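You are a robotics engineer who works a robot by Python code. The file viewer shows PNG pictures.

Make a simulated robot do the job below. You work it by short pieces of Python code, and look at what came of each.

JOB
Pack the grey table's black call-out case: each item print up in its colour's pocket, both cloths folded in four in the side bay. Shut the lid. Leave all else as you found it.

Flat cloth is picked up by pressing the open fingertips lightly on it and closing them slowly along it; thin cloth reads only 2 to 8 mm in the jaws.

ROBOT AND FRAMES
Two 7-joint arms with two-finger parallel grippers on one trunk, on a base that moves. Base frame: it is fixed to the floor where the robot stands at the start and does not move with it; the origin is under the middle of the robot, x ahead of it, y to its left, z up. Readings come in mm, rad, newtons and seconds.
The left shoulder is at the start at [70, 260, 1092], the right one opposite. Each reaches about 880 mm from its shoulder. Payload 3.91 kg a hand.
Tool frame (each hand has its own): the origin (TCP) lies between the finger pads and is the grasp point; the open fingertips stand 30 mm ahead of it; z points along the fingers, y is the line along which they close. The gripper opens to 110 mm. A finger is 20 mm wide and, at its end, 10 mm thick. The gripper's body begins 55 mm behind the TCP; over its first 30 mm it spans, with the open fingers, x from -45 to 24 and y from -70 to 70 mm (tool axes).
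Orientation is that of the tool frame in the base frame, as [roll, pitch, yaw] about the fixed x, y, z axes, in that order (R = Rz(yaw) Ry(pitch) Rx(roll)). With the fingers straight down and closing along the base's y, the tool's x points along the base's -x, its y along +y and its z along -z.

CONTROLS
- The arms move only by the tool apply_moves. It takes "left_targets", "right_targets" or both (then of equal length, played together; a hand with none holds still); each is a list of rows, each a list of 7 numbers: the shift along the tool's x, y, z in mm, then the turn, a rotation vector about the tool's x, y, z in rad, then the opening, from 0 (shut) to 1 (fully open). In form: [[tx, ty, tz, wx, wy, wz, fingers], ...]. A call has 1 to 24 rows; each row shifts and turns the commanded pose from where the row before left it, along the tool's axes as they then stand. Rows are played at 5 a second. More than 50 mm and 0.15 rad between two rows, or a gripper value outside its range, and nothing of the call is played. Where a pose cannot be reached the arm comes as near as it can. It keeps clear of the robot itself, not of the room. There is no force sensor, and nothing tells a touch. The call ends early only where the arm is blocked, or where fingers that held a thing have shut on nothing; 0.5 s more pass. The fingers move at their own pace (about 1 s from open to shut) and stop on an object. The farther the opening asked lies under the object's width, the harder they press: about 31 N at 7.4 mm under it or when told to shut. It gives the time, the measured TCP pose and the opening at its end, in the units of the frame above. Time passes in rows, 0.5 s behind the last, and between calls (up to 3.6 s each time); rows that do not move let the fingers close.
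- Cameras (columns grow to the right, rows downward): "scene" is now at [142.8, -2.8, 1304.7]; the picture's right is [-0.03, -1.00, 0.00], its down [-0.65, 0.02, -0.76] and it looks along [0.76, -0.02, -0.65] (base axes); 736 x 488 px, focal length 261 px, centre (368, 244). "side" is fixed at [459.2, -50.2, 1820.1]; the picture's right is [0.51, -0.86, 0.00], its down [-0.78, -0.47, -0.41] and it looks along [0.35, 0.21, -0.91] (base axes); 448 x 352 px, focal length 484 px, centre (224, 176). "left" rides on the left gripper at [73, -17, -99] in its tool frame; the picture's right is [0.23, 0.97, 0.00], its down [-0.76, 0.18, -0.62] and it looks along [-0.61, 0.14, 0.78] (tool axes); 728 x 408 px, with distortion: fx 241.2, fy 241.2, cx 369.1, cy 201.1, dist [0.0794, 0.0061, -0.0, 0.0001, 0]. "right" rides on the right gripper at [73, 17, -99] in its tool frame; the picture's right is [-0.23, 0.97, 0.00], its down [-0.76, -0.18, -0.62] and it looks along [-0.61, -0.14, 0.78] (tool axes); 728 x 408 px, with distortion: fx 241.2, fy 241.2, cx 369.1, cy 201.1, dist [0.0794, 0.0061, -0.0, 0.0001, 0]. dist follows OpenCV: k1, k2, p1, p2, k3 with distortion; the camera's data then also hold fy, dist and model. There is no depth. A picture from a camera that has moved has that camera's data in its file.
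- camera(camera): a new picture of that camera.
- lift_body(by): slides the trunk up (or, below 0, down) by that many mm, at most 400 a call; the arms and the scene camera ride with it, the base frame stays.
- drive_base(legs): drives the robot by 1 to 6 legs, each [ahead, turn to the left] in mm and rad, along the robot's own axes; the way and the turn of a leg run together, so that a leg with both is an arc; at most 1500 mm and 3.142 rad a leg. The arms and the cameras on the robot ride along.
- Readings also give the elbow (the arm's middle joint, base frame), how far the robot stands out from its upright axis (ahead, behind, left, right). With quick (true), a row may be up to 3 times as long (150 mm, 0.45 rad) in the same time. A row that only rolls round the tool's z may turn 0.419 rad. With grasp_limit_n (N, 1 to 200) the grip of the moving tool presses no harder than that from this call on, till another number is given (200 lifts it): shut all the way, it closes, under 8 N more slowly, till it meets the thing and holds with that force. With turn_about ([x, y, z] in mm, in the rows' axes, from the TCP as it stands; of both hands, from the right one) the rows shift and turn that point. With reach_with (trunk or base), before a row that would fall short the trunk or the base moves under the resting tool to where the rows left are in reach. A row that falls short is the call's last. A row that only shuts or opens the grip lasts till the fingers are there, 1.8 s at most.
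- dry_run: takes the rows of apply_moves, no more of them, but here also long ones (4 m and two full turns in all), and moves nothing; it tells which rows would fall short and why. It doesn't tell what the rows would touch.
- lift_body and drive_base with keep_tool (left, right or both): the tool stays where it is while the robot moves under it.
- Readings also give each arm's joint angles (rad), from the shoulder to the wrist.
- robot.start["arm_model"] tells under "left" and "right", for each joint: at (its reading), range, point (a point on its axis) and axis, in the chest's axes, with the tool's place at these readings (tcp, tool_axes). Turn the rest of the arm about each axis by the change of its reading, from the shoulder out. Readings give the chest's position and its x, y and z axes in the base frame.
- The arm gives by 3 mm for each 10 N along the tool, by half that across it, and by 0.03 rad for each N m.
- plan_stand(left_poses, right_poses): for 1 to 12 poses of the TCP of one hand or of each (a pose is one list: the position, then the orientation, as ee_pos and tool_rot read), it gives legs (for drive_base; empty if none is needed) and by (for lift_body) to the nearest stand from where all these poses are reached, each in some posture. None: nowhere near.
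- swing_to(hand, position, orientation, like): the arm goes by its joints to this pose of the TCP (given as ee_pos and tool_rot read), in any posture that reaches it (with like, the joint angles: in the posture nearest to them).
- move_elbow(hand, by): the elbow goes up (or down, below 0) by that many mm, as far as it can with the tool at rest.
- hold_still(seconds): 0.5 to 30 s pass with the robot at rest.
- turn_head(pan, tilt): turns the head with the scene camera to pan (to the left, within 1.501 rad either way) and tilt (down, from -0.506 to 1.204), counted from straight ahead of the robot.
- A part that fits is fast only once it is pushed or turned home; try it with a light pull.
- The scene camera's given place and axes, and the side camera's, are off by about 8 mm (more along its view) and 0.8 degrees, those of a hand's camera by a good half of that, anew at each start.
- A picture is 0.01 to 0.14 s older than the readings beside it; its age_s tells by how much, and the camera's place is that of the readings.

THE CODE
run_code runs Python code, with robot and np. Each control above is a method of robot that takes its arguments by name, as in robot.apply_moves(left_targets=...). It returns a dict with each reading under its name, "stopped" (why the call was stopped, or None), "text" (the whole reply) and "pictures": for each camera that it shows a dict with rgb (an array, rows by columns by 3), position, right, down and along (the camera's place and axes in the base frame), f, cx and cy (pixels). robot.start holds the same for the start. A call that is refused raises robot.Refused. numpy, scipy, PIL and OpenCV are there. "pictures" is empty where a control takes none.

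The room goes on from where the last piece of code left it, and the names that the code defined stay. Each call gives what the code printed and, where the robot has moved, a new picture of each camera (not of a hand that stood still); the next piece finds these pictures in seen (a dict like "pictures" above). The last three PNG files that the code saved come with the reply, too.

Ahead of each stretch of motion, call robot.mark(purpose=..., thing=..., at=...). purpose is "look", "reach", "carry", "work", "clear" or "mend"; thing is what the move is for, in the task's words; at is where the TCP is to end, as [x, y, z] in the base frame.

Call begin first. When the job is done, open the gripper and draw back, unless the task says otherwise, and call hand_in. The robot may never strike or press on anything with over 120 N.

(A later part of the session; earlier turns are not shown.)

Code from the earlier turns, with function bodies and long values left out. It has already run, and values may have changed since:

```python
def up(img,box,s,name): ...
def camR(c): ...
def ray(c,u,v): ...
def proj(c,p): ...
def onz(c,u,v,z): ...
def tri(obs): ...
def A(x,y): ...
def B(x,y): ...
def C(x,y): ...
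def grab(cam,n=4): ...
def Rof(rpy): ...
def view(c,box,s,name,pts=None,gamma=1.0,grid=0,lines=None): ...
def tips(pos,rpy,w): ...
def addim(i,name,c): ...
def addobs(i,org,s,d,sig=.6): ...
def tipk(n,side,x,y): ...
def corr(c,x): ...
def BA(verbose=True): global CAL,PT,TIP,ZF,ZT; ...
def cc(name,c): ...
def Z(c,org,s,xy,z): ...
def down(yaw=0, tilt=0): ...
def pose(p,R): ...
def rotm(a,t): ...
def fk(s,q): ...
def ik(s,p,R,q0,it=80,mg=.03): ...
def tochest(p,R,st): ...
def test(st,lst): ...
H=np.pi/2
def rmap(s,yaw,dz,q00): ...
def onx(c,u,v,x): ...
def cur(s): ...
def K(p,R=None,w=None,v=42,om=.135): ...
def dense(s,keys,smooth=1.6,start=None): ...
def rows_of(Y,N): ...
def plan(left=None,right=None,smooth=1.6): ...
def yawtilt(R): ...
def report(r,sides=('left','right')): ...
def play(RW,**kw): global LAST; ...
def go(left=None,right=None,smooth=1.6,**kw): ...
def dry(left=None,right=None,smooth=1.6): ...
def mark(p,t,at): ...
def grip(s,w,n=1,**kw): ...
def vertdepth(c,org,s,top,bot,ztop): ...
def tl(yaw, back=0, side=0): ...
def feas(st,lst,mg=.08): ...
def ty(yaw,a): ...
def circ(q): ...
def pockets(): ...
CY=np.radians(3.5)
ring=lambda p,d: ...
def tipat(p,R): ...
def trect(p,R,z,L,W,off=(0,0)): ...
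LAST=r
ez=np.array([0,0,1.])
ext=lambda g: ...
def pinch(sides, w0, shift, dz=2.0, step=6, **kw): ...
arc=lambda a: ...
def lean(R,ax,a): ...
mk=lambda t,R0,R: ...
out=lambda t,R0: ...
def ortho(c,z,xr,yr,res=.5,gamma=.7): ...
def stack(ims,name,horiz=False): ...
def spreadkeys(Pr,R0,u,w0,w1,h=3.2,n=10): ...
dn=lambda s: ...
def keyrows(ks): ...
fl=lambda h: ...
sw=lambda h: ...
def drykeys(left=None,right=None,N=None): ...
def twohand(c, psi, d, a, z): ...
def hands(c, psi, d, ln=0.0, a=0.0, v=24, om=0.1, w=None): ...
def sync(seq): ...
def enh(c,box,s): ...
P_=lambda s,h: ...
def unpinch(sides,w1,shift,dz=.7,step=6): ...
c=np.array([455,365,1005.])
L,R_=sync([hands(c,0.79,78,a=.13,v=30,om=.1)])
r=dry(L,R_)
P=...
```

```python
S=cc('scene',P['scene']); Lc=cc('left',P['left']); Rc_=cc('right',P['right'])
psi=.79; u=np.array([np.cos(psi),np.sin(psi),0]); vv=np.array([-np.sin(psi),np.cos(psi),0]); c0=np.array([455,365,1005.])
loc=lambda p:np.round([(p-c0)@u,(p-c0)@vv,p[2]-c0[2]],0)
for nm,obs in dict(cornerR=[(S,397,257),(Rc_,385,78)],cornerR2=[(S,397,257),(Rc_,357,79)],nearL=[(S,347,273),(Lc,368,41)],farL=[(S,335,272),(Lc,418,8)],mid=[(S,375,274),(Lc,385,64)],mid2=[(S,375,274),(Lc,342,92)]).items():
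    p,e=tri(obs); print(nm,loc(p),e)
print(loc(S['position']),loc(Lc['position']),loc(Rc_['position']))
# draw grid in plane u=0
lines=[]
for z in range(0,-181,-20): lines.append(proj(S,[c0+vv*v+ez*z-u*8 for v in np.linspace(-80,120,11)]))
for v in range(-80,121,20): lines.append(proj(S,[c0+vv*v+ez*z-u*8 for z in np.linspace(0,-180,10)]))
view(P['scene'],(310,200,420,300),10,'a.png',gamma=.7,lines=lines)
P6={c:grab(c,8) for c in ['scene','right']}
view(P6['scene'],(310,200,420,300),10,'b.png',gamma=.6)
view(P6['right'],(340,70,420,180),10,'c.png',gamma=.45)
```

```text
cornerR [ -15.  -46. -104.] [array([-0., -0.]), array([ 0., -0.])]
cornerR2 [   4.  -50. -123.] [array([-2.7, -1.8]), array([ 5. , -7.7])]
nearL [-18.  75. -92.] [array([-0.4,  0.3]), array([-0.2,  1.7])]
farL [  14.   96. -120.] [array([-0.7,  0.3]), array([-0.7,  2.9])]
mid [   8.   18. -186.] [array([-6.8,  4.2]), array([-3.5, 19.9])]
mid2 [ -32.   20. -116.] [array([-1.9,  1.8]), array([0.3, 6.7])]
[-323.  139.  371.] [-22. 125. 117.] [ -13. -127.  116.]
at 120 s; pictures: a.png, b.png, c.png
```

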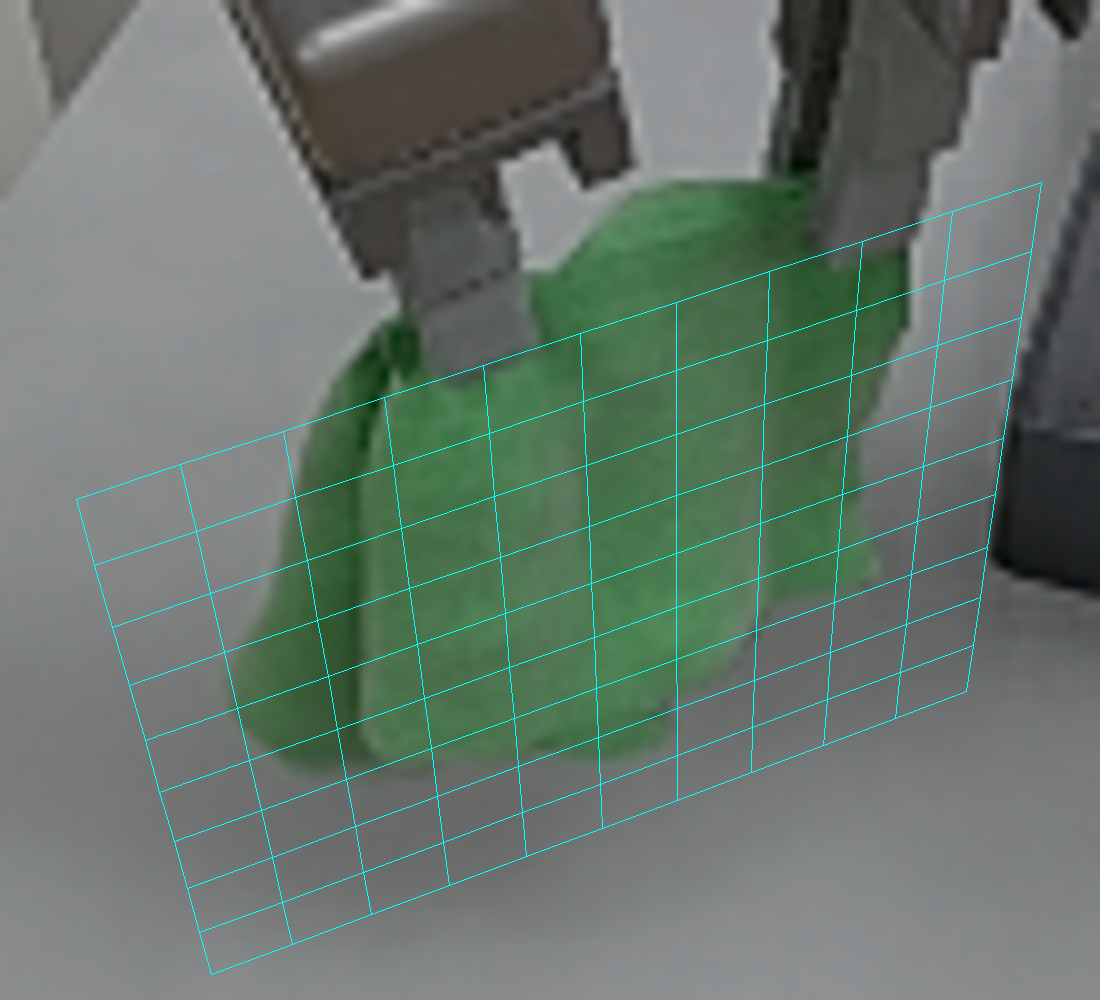

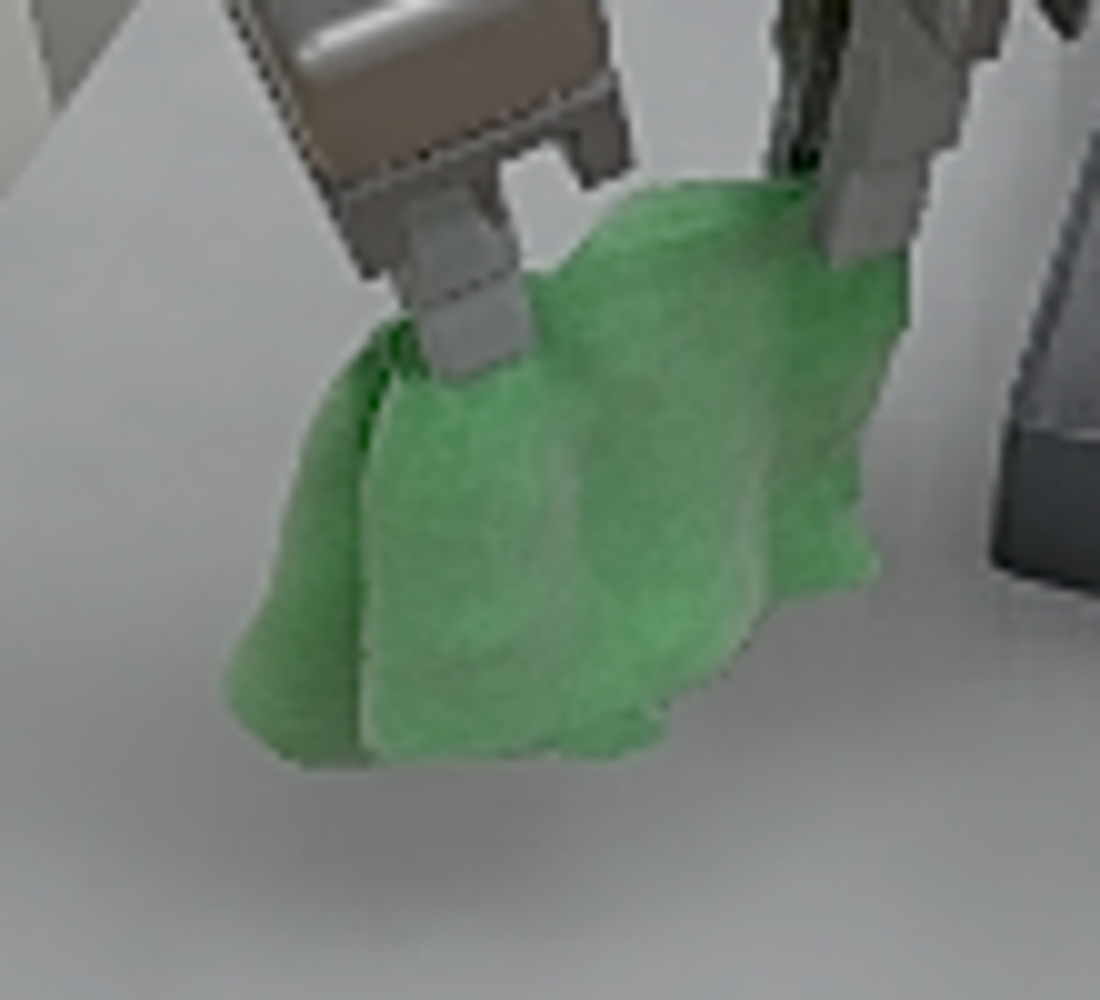

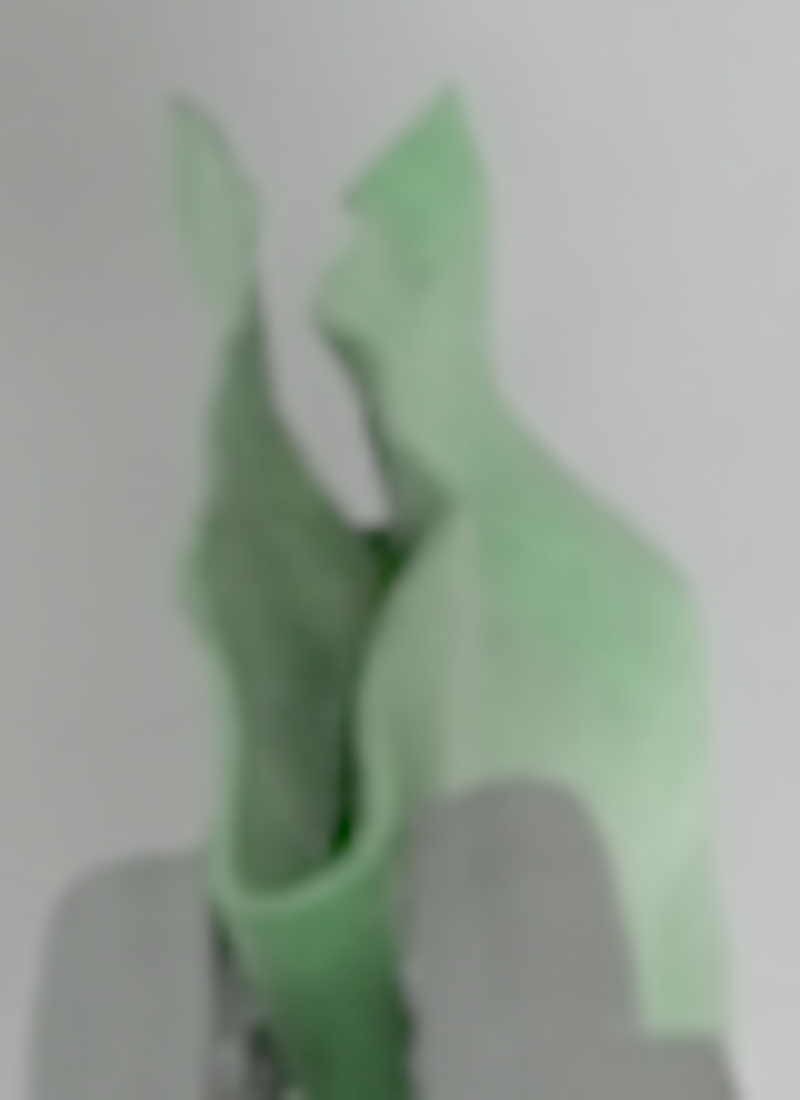

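```python
mark('carry','green cloth',[586,63,1035])
r=robot.drive_base(legs=[[125,-0.73]]); LAST=r; report(r); print(r['text'])
```

```text
left [ 584.3   63.1 1034.5] rpy0 [0.0, -0.129, -1.517] w 2.5 q [2.01, 0.22, -1.78, 1.93, -1.2, 0.29, 2.16]
right [ 589.8  -22.8 1034.2] rpy0 [0.002, -0.131, 1.632] w 9.5 q [2.05, 0.12, -1.94, 1.68, -1.08, 0.5, 1.19]
t 122.8 stopped None chest [130.1, 180.3, 1186.6]
clock: 122.8
left_ee_pos: [584.3, 63.1, 1034.5]
left_tool_rot: [-3.142, 0.129, 1.625]
left_gripper_width: 2.5
left_joint angles: [2.009, 0.22, -1.784, 1.93, -1.196, 0.29, 2.159]
left_elbow: [626.0, 330.0, 1340.0]
right_ee_pos: [589.8, -22.8, 1034.2]
right_tool_rot: [3.14, 0.131, -1.51]
right_gripper_width: 9.5
right_joint angles: [2.053, 0.124, -1.941, 1.681, -1.08, 0.496, 1.19]
right_elbow: [418.0, -223.0, 1352.0]
trunk travel left (down, up): [-697.0, 243.0]
robot x, y, heading: [130.4, 179.6, -0.357]
stands out: [570.0, 280.0, 380.0, 340.0]
chest position: [130.1, 180.3, 1186.6]
chest axes: [[0.9372, -0.3489, -0.0008], [0.3489, 0.9372, 0.0006], [0.0005, -0.0008, 1.0]]
head pan, tilt: [0.0, 0.869]
at 123 s; pictures: scene, right, left, side
```

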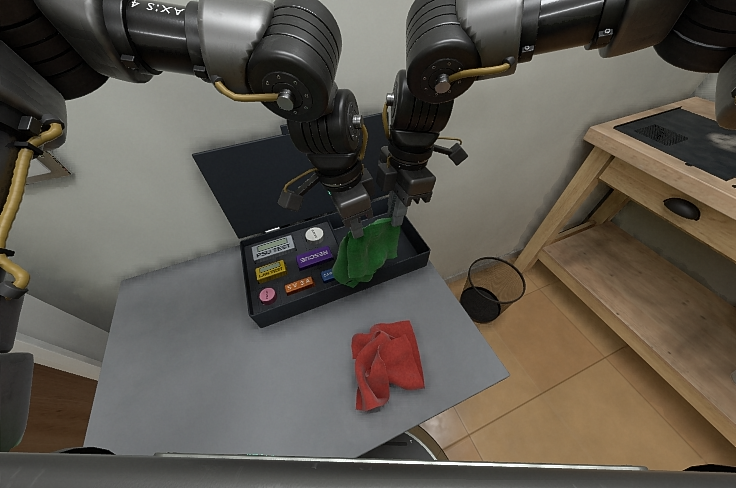

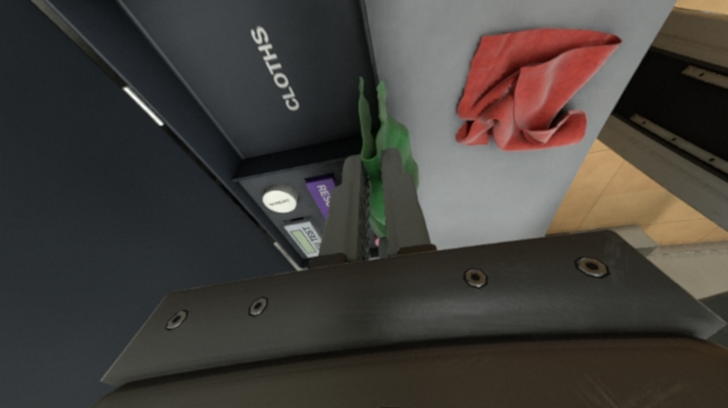

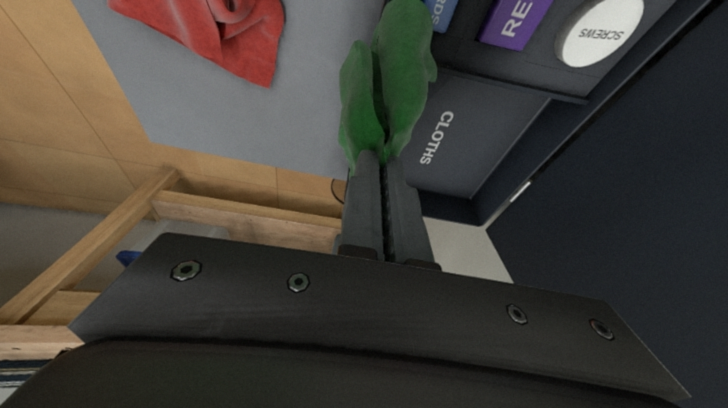

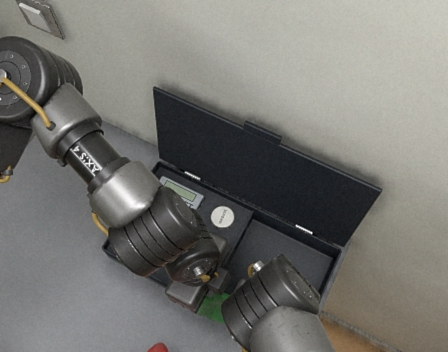

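```python
Q1={c:grab(c,5) for c in ['scene','left','right']}
S=cc('scene',Q1['scene']); Lc=cc('left',Q1['left']); Rc_=cc('right',Q1['right'])
ux=np.array([np.cos(CY),np.sin(CY),0]); uy=np.array([-np.sin(CY),np.cos(CY),0])
BC=np.array([695,-18,810.])
def boxlines(c,z):
    pts=[BC+ux*a*106+uy*b*91.5+ez*(z-810) for a,b in [(1,1),(1,-1),(-1,-1),(-1,1),(1,1)]]
    return [proj(c,np.linspace(p,q,12)) for p,q in zip(pts[:-1],pts[1:])]
stack([view(Q1['left'],(300,0,620,260),3,'a.png',gamma=.6,lines=boxlines(Lc,810)+boxlines(Lc,868)),view(Q1['right'],(120,0,440,260),3,'a.png',gamma=.6,lines=boxlines(Rc_,810)+boxlines(Rc_,868))],'a.png',True)
def bay(a,b,z): return np.array([*(BC+ux*a+uy*b)[:2],z])
seq=[hands(bay(20,-18,1000),CY,78,ln=-.15,a=.13,v=36),hands(bay(78,-18,965),CY,78,ln=-.3,a=.13,v=28),hands(bay(78,-18,935),CY,78,ln=-.3,a=.13,v=20),hands(bay(-30,-18,832),CY,78,ln=-.3,a=.13,v=20),hands(bay(-50,-18,824),CY,78,ln=-.35,a=.13,v=14)]
L,R_=sync(seq); r=dry(L,R_)
```

```text
dry 19 every row is in reach
at 124 s; pictures: scene, side, a.png
```

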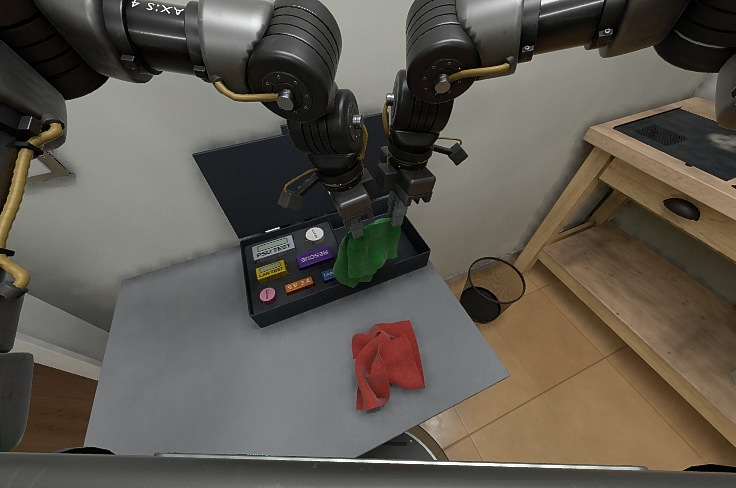

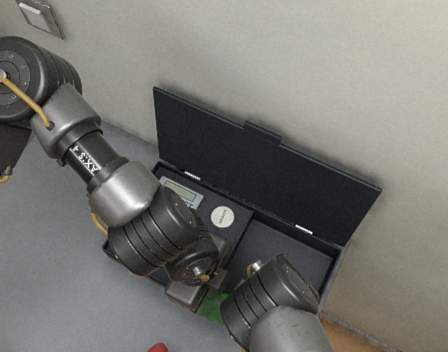

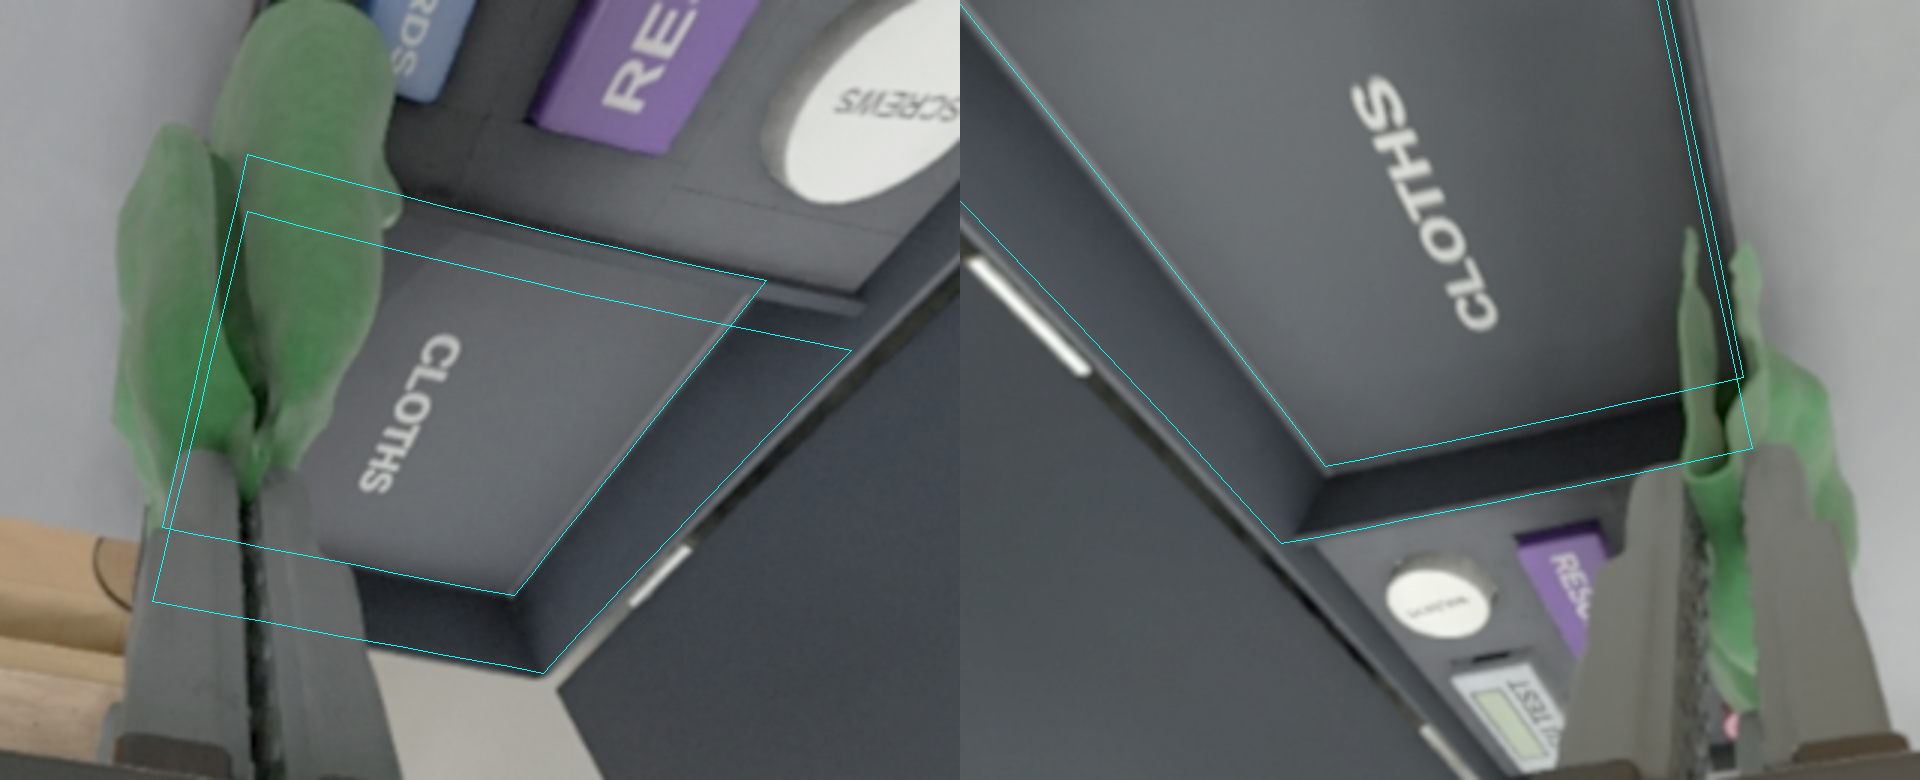

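```python
seq=[hands(bay(20,-16,1000),CY,78,ln=-.15,a=.13,v=36),hands(bay(73,-16,965),CY,78,ln=-.3,a=.13,v=28),hands(bay(73,-16,938),CY,78,ln=-.3,a=.13,v=20),hands(bay(-32,-16,836),CY,78,ln=-.3,a=.13,v=20),hands(bay(-50,-16,826),CY,78,ln=-.35,a=.13,v=14)]
L,R_=sync(seq)
mark('carry','green cloth',L[-1]['p'])
go(L,R_)
P={c:grab(c,3) for c in ['scene','left','right']}
stack([view(P['left'],(200,0,680,300),2,'b.png',gamma=.7,grid=20),view(P['right'],(60,0,540,300),2,'b.png',gamma=.7,grid=20)],'b.png',True)
```

```text
left [632.7   5.7 854. ] rpy0 [0.355, -0.124, -1.557] w 2.5 q [1.72, -0.08, -2.1, 1.66, -1.1, -0.27, 2.13]
right [638.2 -80.5 854.5] rpy0 [-0.355, -0.126, 1.679] w 9.5 q [1.72, 0.25, -2.15, 1.7, -0.71, -0.15, 0.97]
t 127.6 stopped None chest [129.6, 180.9, 1186.3]
at 128 s; pictures: scene, right, left, side, b.png
```

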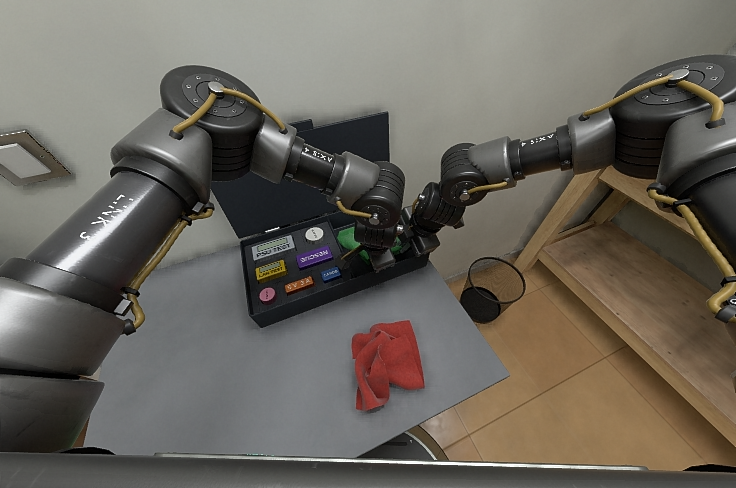

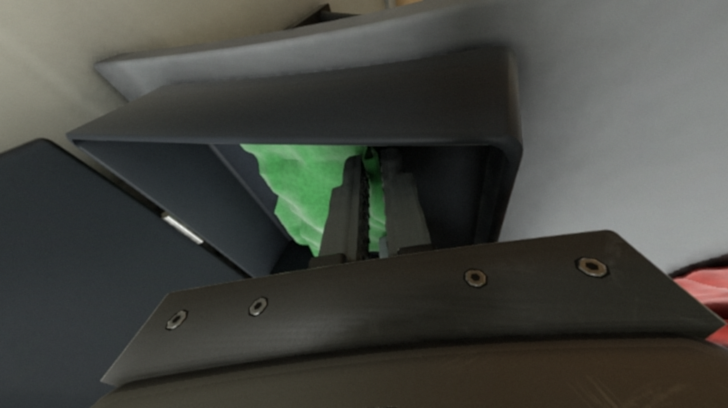

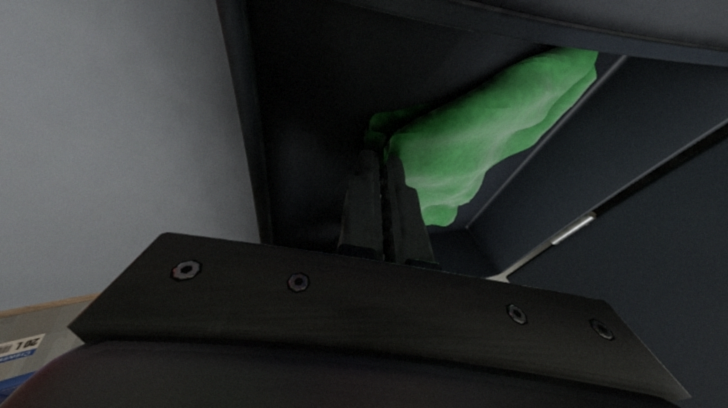

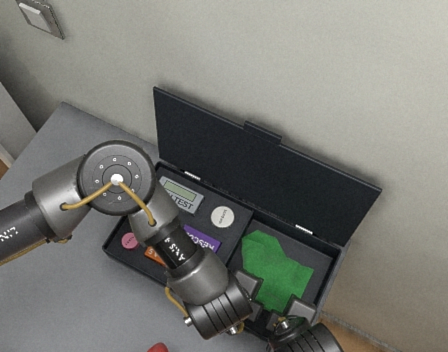

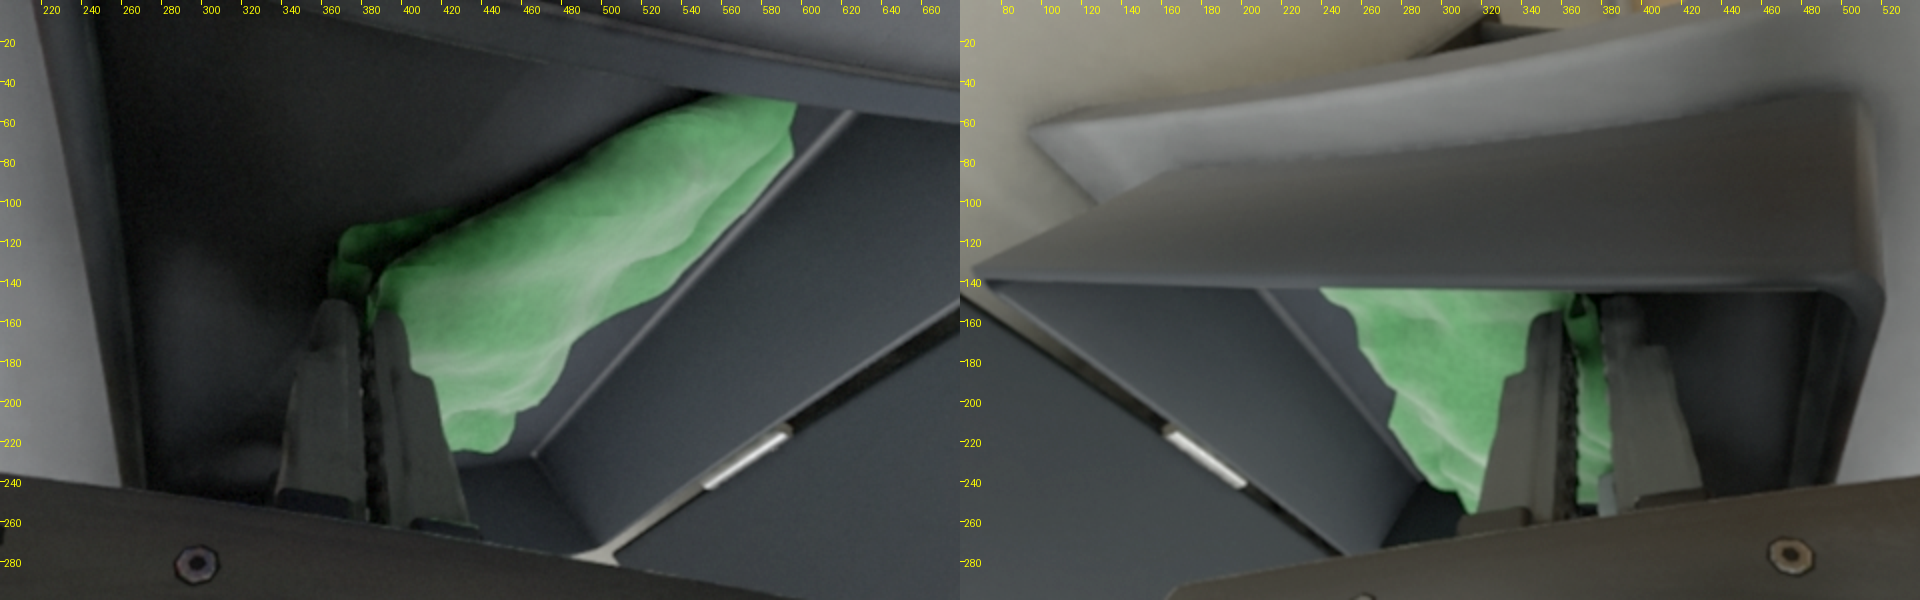

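```python
Sd=cc('side',grab('side',10))
im=ortho(Sd,815,(570,830),(-130,100),res=.25,gamma=.6); im.save('a.png')
view(Sd,(220,200,350,330),8,'b.png',gamma=.6)
Lc=cc('left',grab('left',6))
ortho(Lc,818,(570,830),(-130,100),res=.25,gamma=.8).save('c.png')
```

```text
at 128 s; pictures: a.png, b.png, c.png
```

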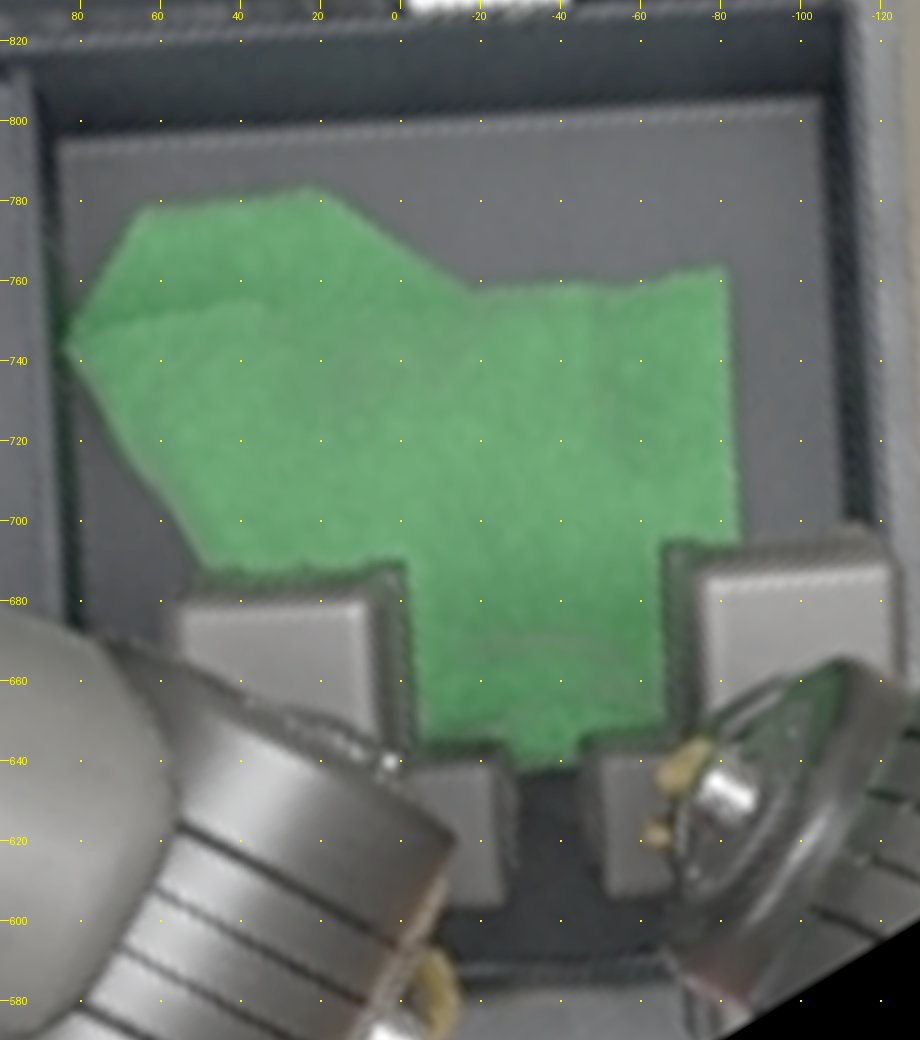

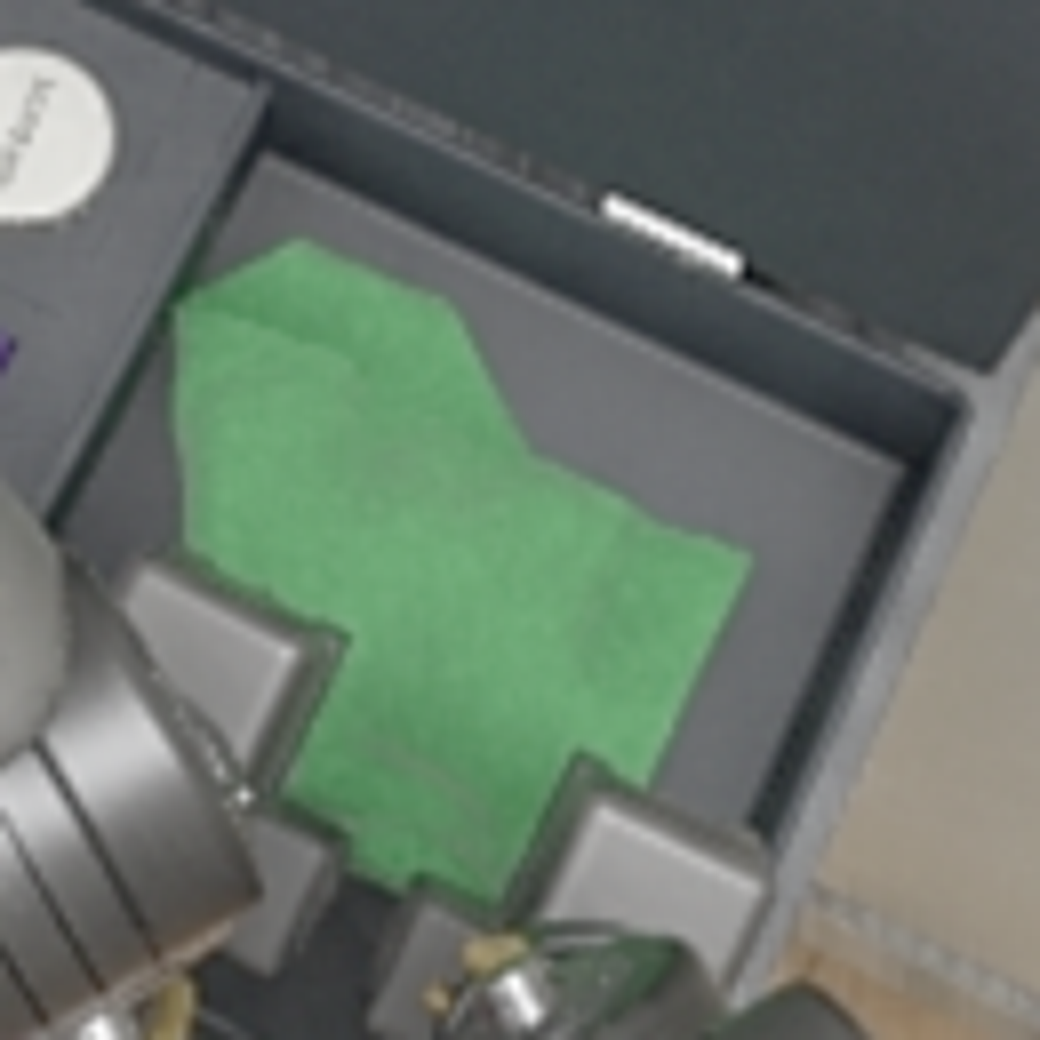

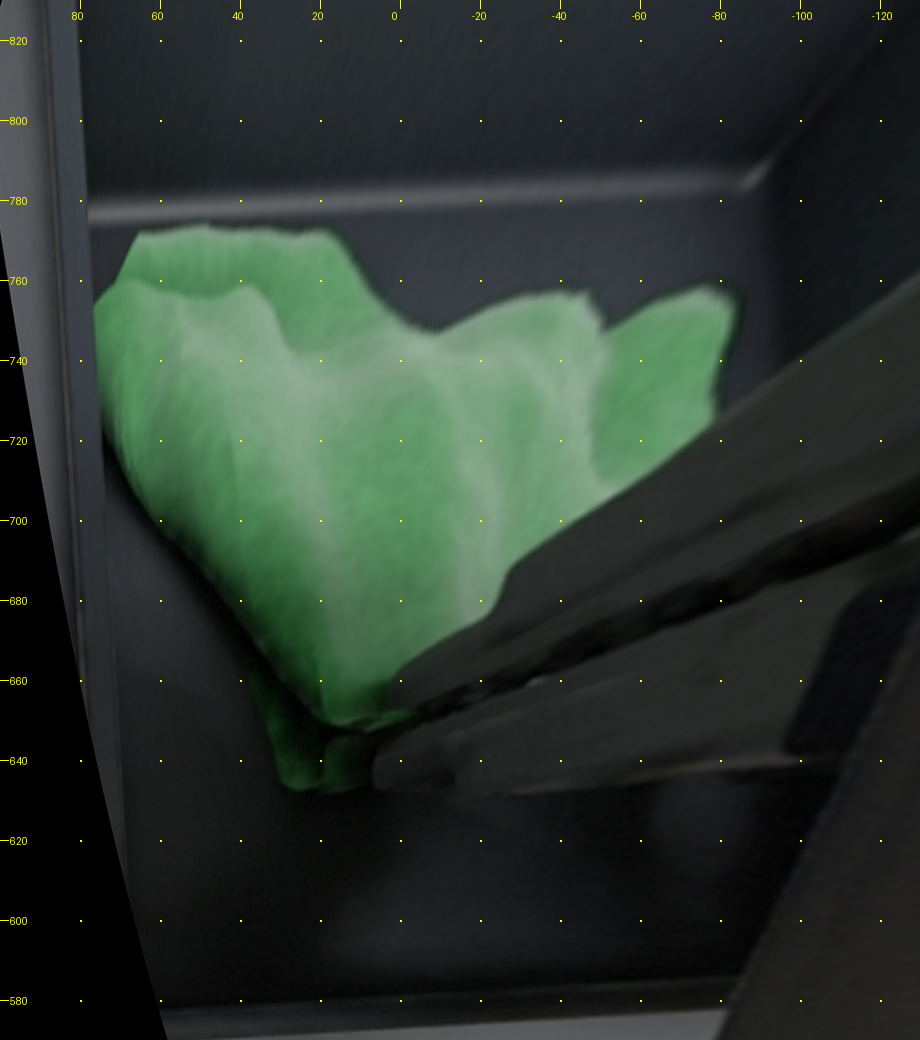

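```python
seq=[hands(bay(-25,-14,900),CY,78,ln=-.25,a=.13,v=28),hands(bay(-30,-5,990),CY,78,ln=-.1,a=.13,v=32),hands(bay(-85,15,1028),CY+.1,78,ln=0,a=.13,v=32)]
L,R_=sync(seq); r=dry(L,R_)
if 'every row' in r['text']:
    mark('mend','green cloth',L[-1]['p'])
    go(L,R_)
    mark('mend','green cloth',[440,400,1058])
    r=robot.drive_base(legs=[[-125,0.83]]); LAST=r; report(r)
```

```text
dry 10 every row is in reach
left [ 603.6   34.1 1058.2] rpy0 [0.004, -0.126, -1.409] w 2.5 q [2.05, 0.14, -1.8, 1.76, -1.21, 0.36, 2.18]
right [ 616.7  -49.1 1057.5] rpy0 [0.004, -0.127, 1.732] w 9.5 q [2.1, 0.1, -2.02, 1.53, -1.09, 0.62, 0.95]
t 130.1 stopped None chest [130.0, 181.0, 1186.3]
left [ 437.6  421.9 1058.4] rpy0 [0.0, -0.133, -0.587] w 2.5 q [2.05, 0.15, -1.8, 1.77, -1.21, 0.36, 2.18]
right [ 507.9  374.6 1057.6] rpy0 [0.004, -0.126, 2.554] w 9.4 q [2.1, 0.1, -2.02, 1.53, -1.09, 0.62, 0.95]
t 133.1 stopped None chest [7.3, 175.3, 1186.4]
at 133 s; pictures: scene, right, left, side
```

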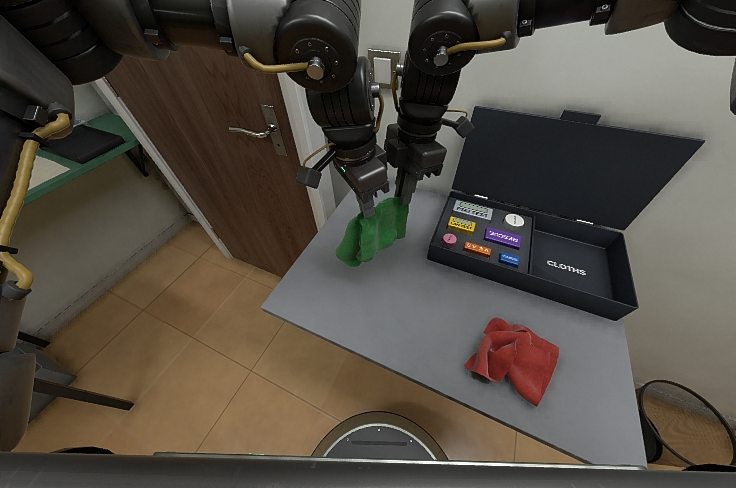

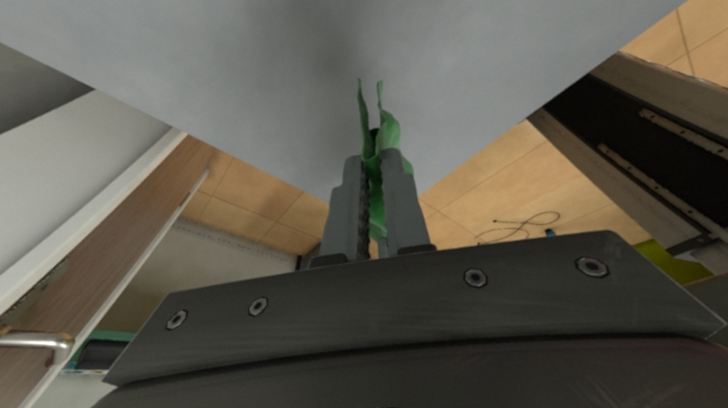

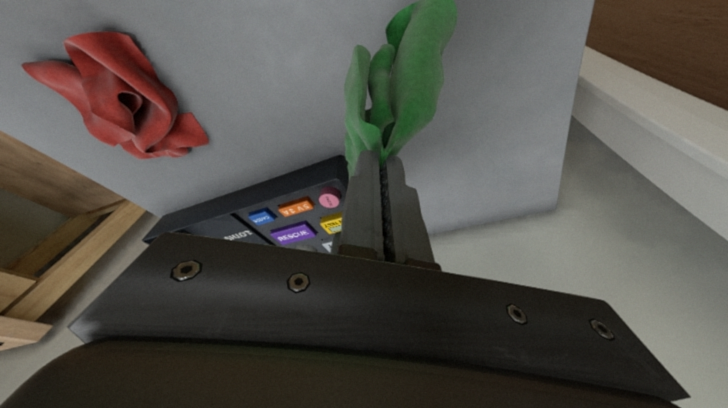

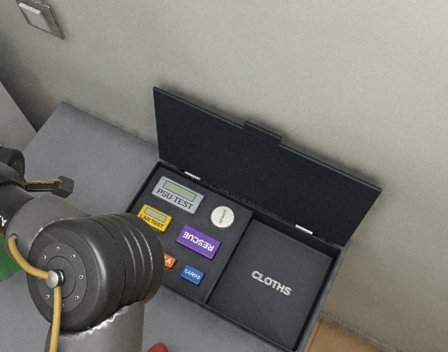

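```python
psi=1.26; u=np.array([np.cos(psi),np.sin(psi),0]); vv=np.array([-np.sin(psi),np.cos(psi),0])
C=np.array([425,345,0.])
seq=[hands(C+u*125+ez*965,psi,78,ln=-.05,a=.13,v=32),hands(C+u*122+ez*932,psi,78,ln=-.1,a=.13,v=22),hands(C+u*20+ez*828,psi,78,ln=-.3,a=.13,v=22),hands(C+ez*817,psi,78,ln=-.35,a=.13,v=16)]
L,R_=sync(seq); r=dry(L,R_)
if 'every row' in r['text']:
    mark('mend','green cloth',L[-1]['p'])
    go(L,R_)
    P={c:grab(c,3) for c in ['scene','left','right']}
    ortho(cc('right',P['right']),808,(330,580),(280,560),res=.33).save('a.png')
    ortho(cc('scene',P['scene']),808,(330,580),(280,560),res=.33).save('b.png')
```

```text
dry 15 every row is in reach
left [380.9 348.4 845.1] rpy0 [0.349, -0.124, -0.358] w 2.5 q [1.73, -0.33, -2.1, 1.88, -1.29, -0.21, 2.96]
right [463.  322.5 844.6] rpy0 [-0.351, -0.124, 2.877] w 9.4 q [1.71, 0.33, -2.17, 1.98, -0.66, -0.23, 0.71]
t 137.9 stopped None chest [7.7, 175.2, 1187.1]
at 138 s; pictures: scene, right, left, side, a.png, b.png
```

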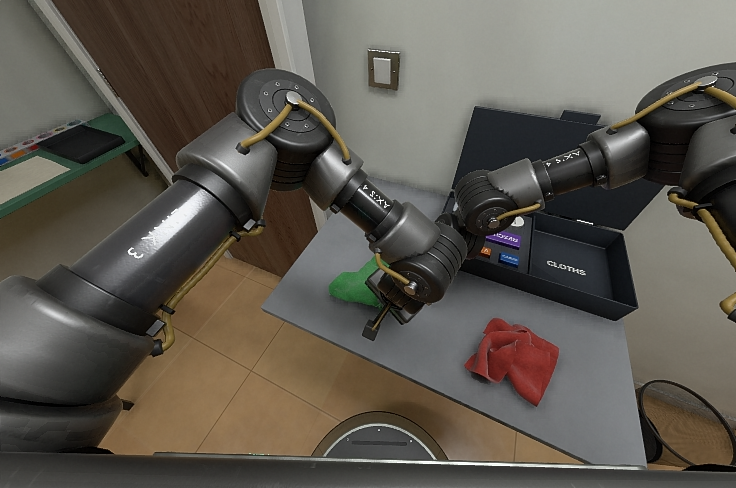

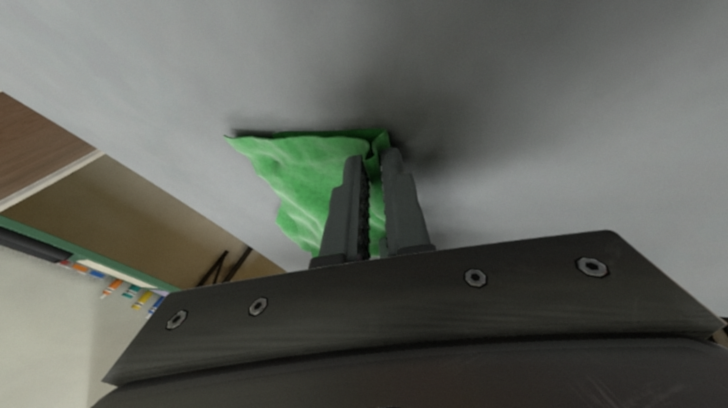

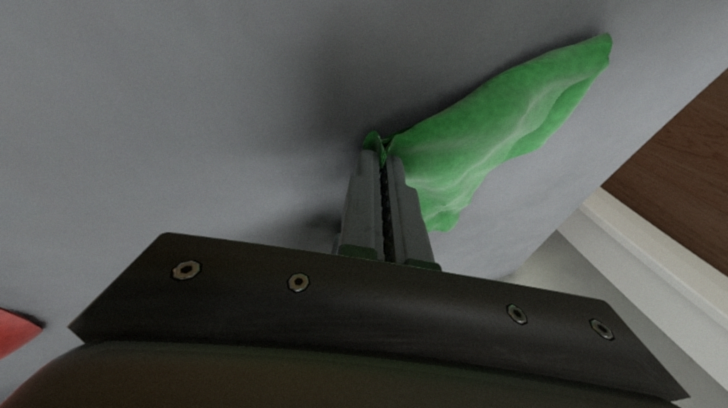

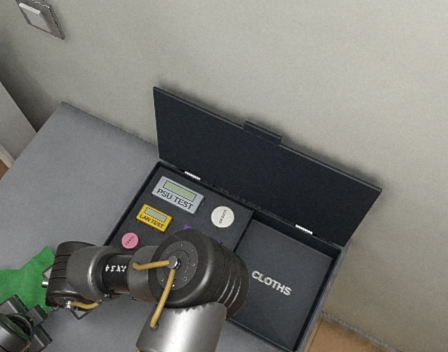

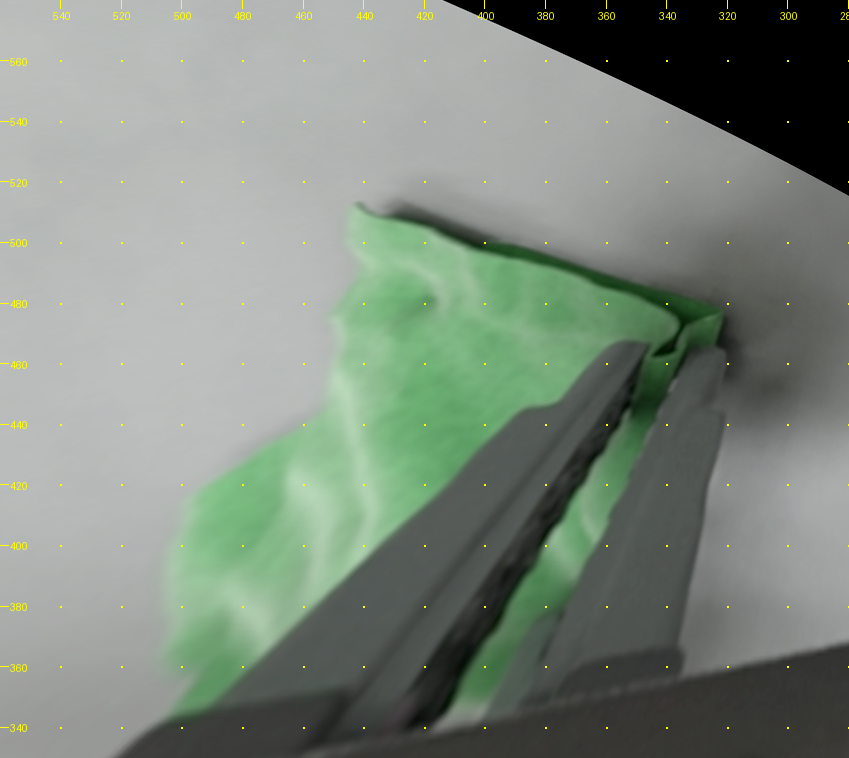

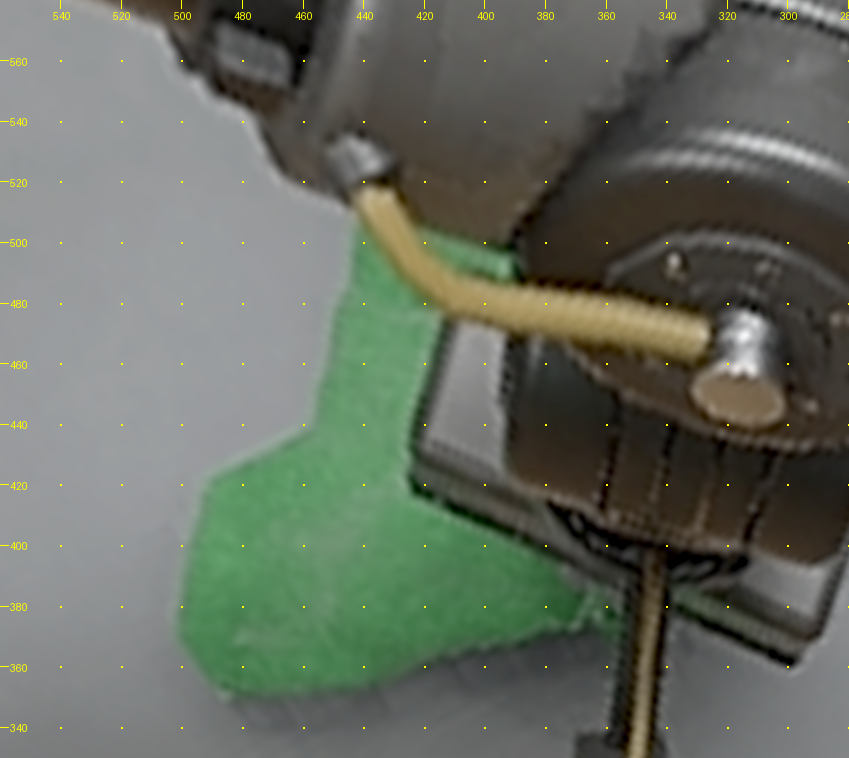

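```python
mark('mend','green cloth',[495,415,885])
l1,r1,_,_=hands(C-u*6+ez*818,psi,78,ln=-.35,a=.13,w=26)
l2,r2,_,_=hands(C-u*24+ez*850,psi,82,ln=-.3,a=.13,w=28)
grip(['left','right'],24)
Pp=np.array([492,418,0.])
L=[K(l2['p'],l2['R'],26,v=16),K([365,370,930],ty(-H+1.0,-.15),36,v=26),K([372,480,940],ty(-H+.475,-.15),40,v=32)]
R_=[K(r2['p'],r2['R'],26,v=16),K([475,350,905],ty(H+psi,-.1),36,v=24),K(Pp+ez*882,down(H+psi),40,v=22)]
r=dry(L,R_)
if 'every row' in r['text']:
    go(L,R_)
    P={c:grab(c,4) for c in ['scene','left','right']}
    stack([ortho(cc('right',P['right']),808,(330,580),(280,560),res=.33),ortho(cc('left',P['left']),808,(330,580),(280,560),res=.33)],'a.png',True)
```

```text
left [381.1 348.3 844.7] rpy0 [0.349, -0.124, -0.358] w 23.6 q [1.73, -0.32, -2.1, 1.87, -1.28, -0.21, 2.96]
right [463.3 322.5 844.5] rpy0 [-0.351, -0.124, 2.877] w 24.3 q [1.71, 0.33, -2.17, 1.98, -0.66, -0.23, 0.71]
t 138.7 stopped None chest [7.8, 174.9, 1187.1]
dry 11 every row is in reach
left [371.6 480.  940.7] rpy0 [0.004, -0.147, -1.096] w 40.5 q [1.87, 0.36, -1.97, 2.02, -1.05, 0.12, 1.66]
right [491.4 418.  882.5] rpy0 [-0.004, 0.003, 2.83] w 38.2 q [1.82, -0.13, -2.21, 1.4, -0.94, 0.35, 0.77]
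t 141.6 stopped None chest [7.7, 175.3, 1187.4]
at 142 s; pictures: scene, right, left, side, a.png
```

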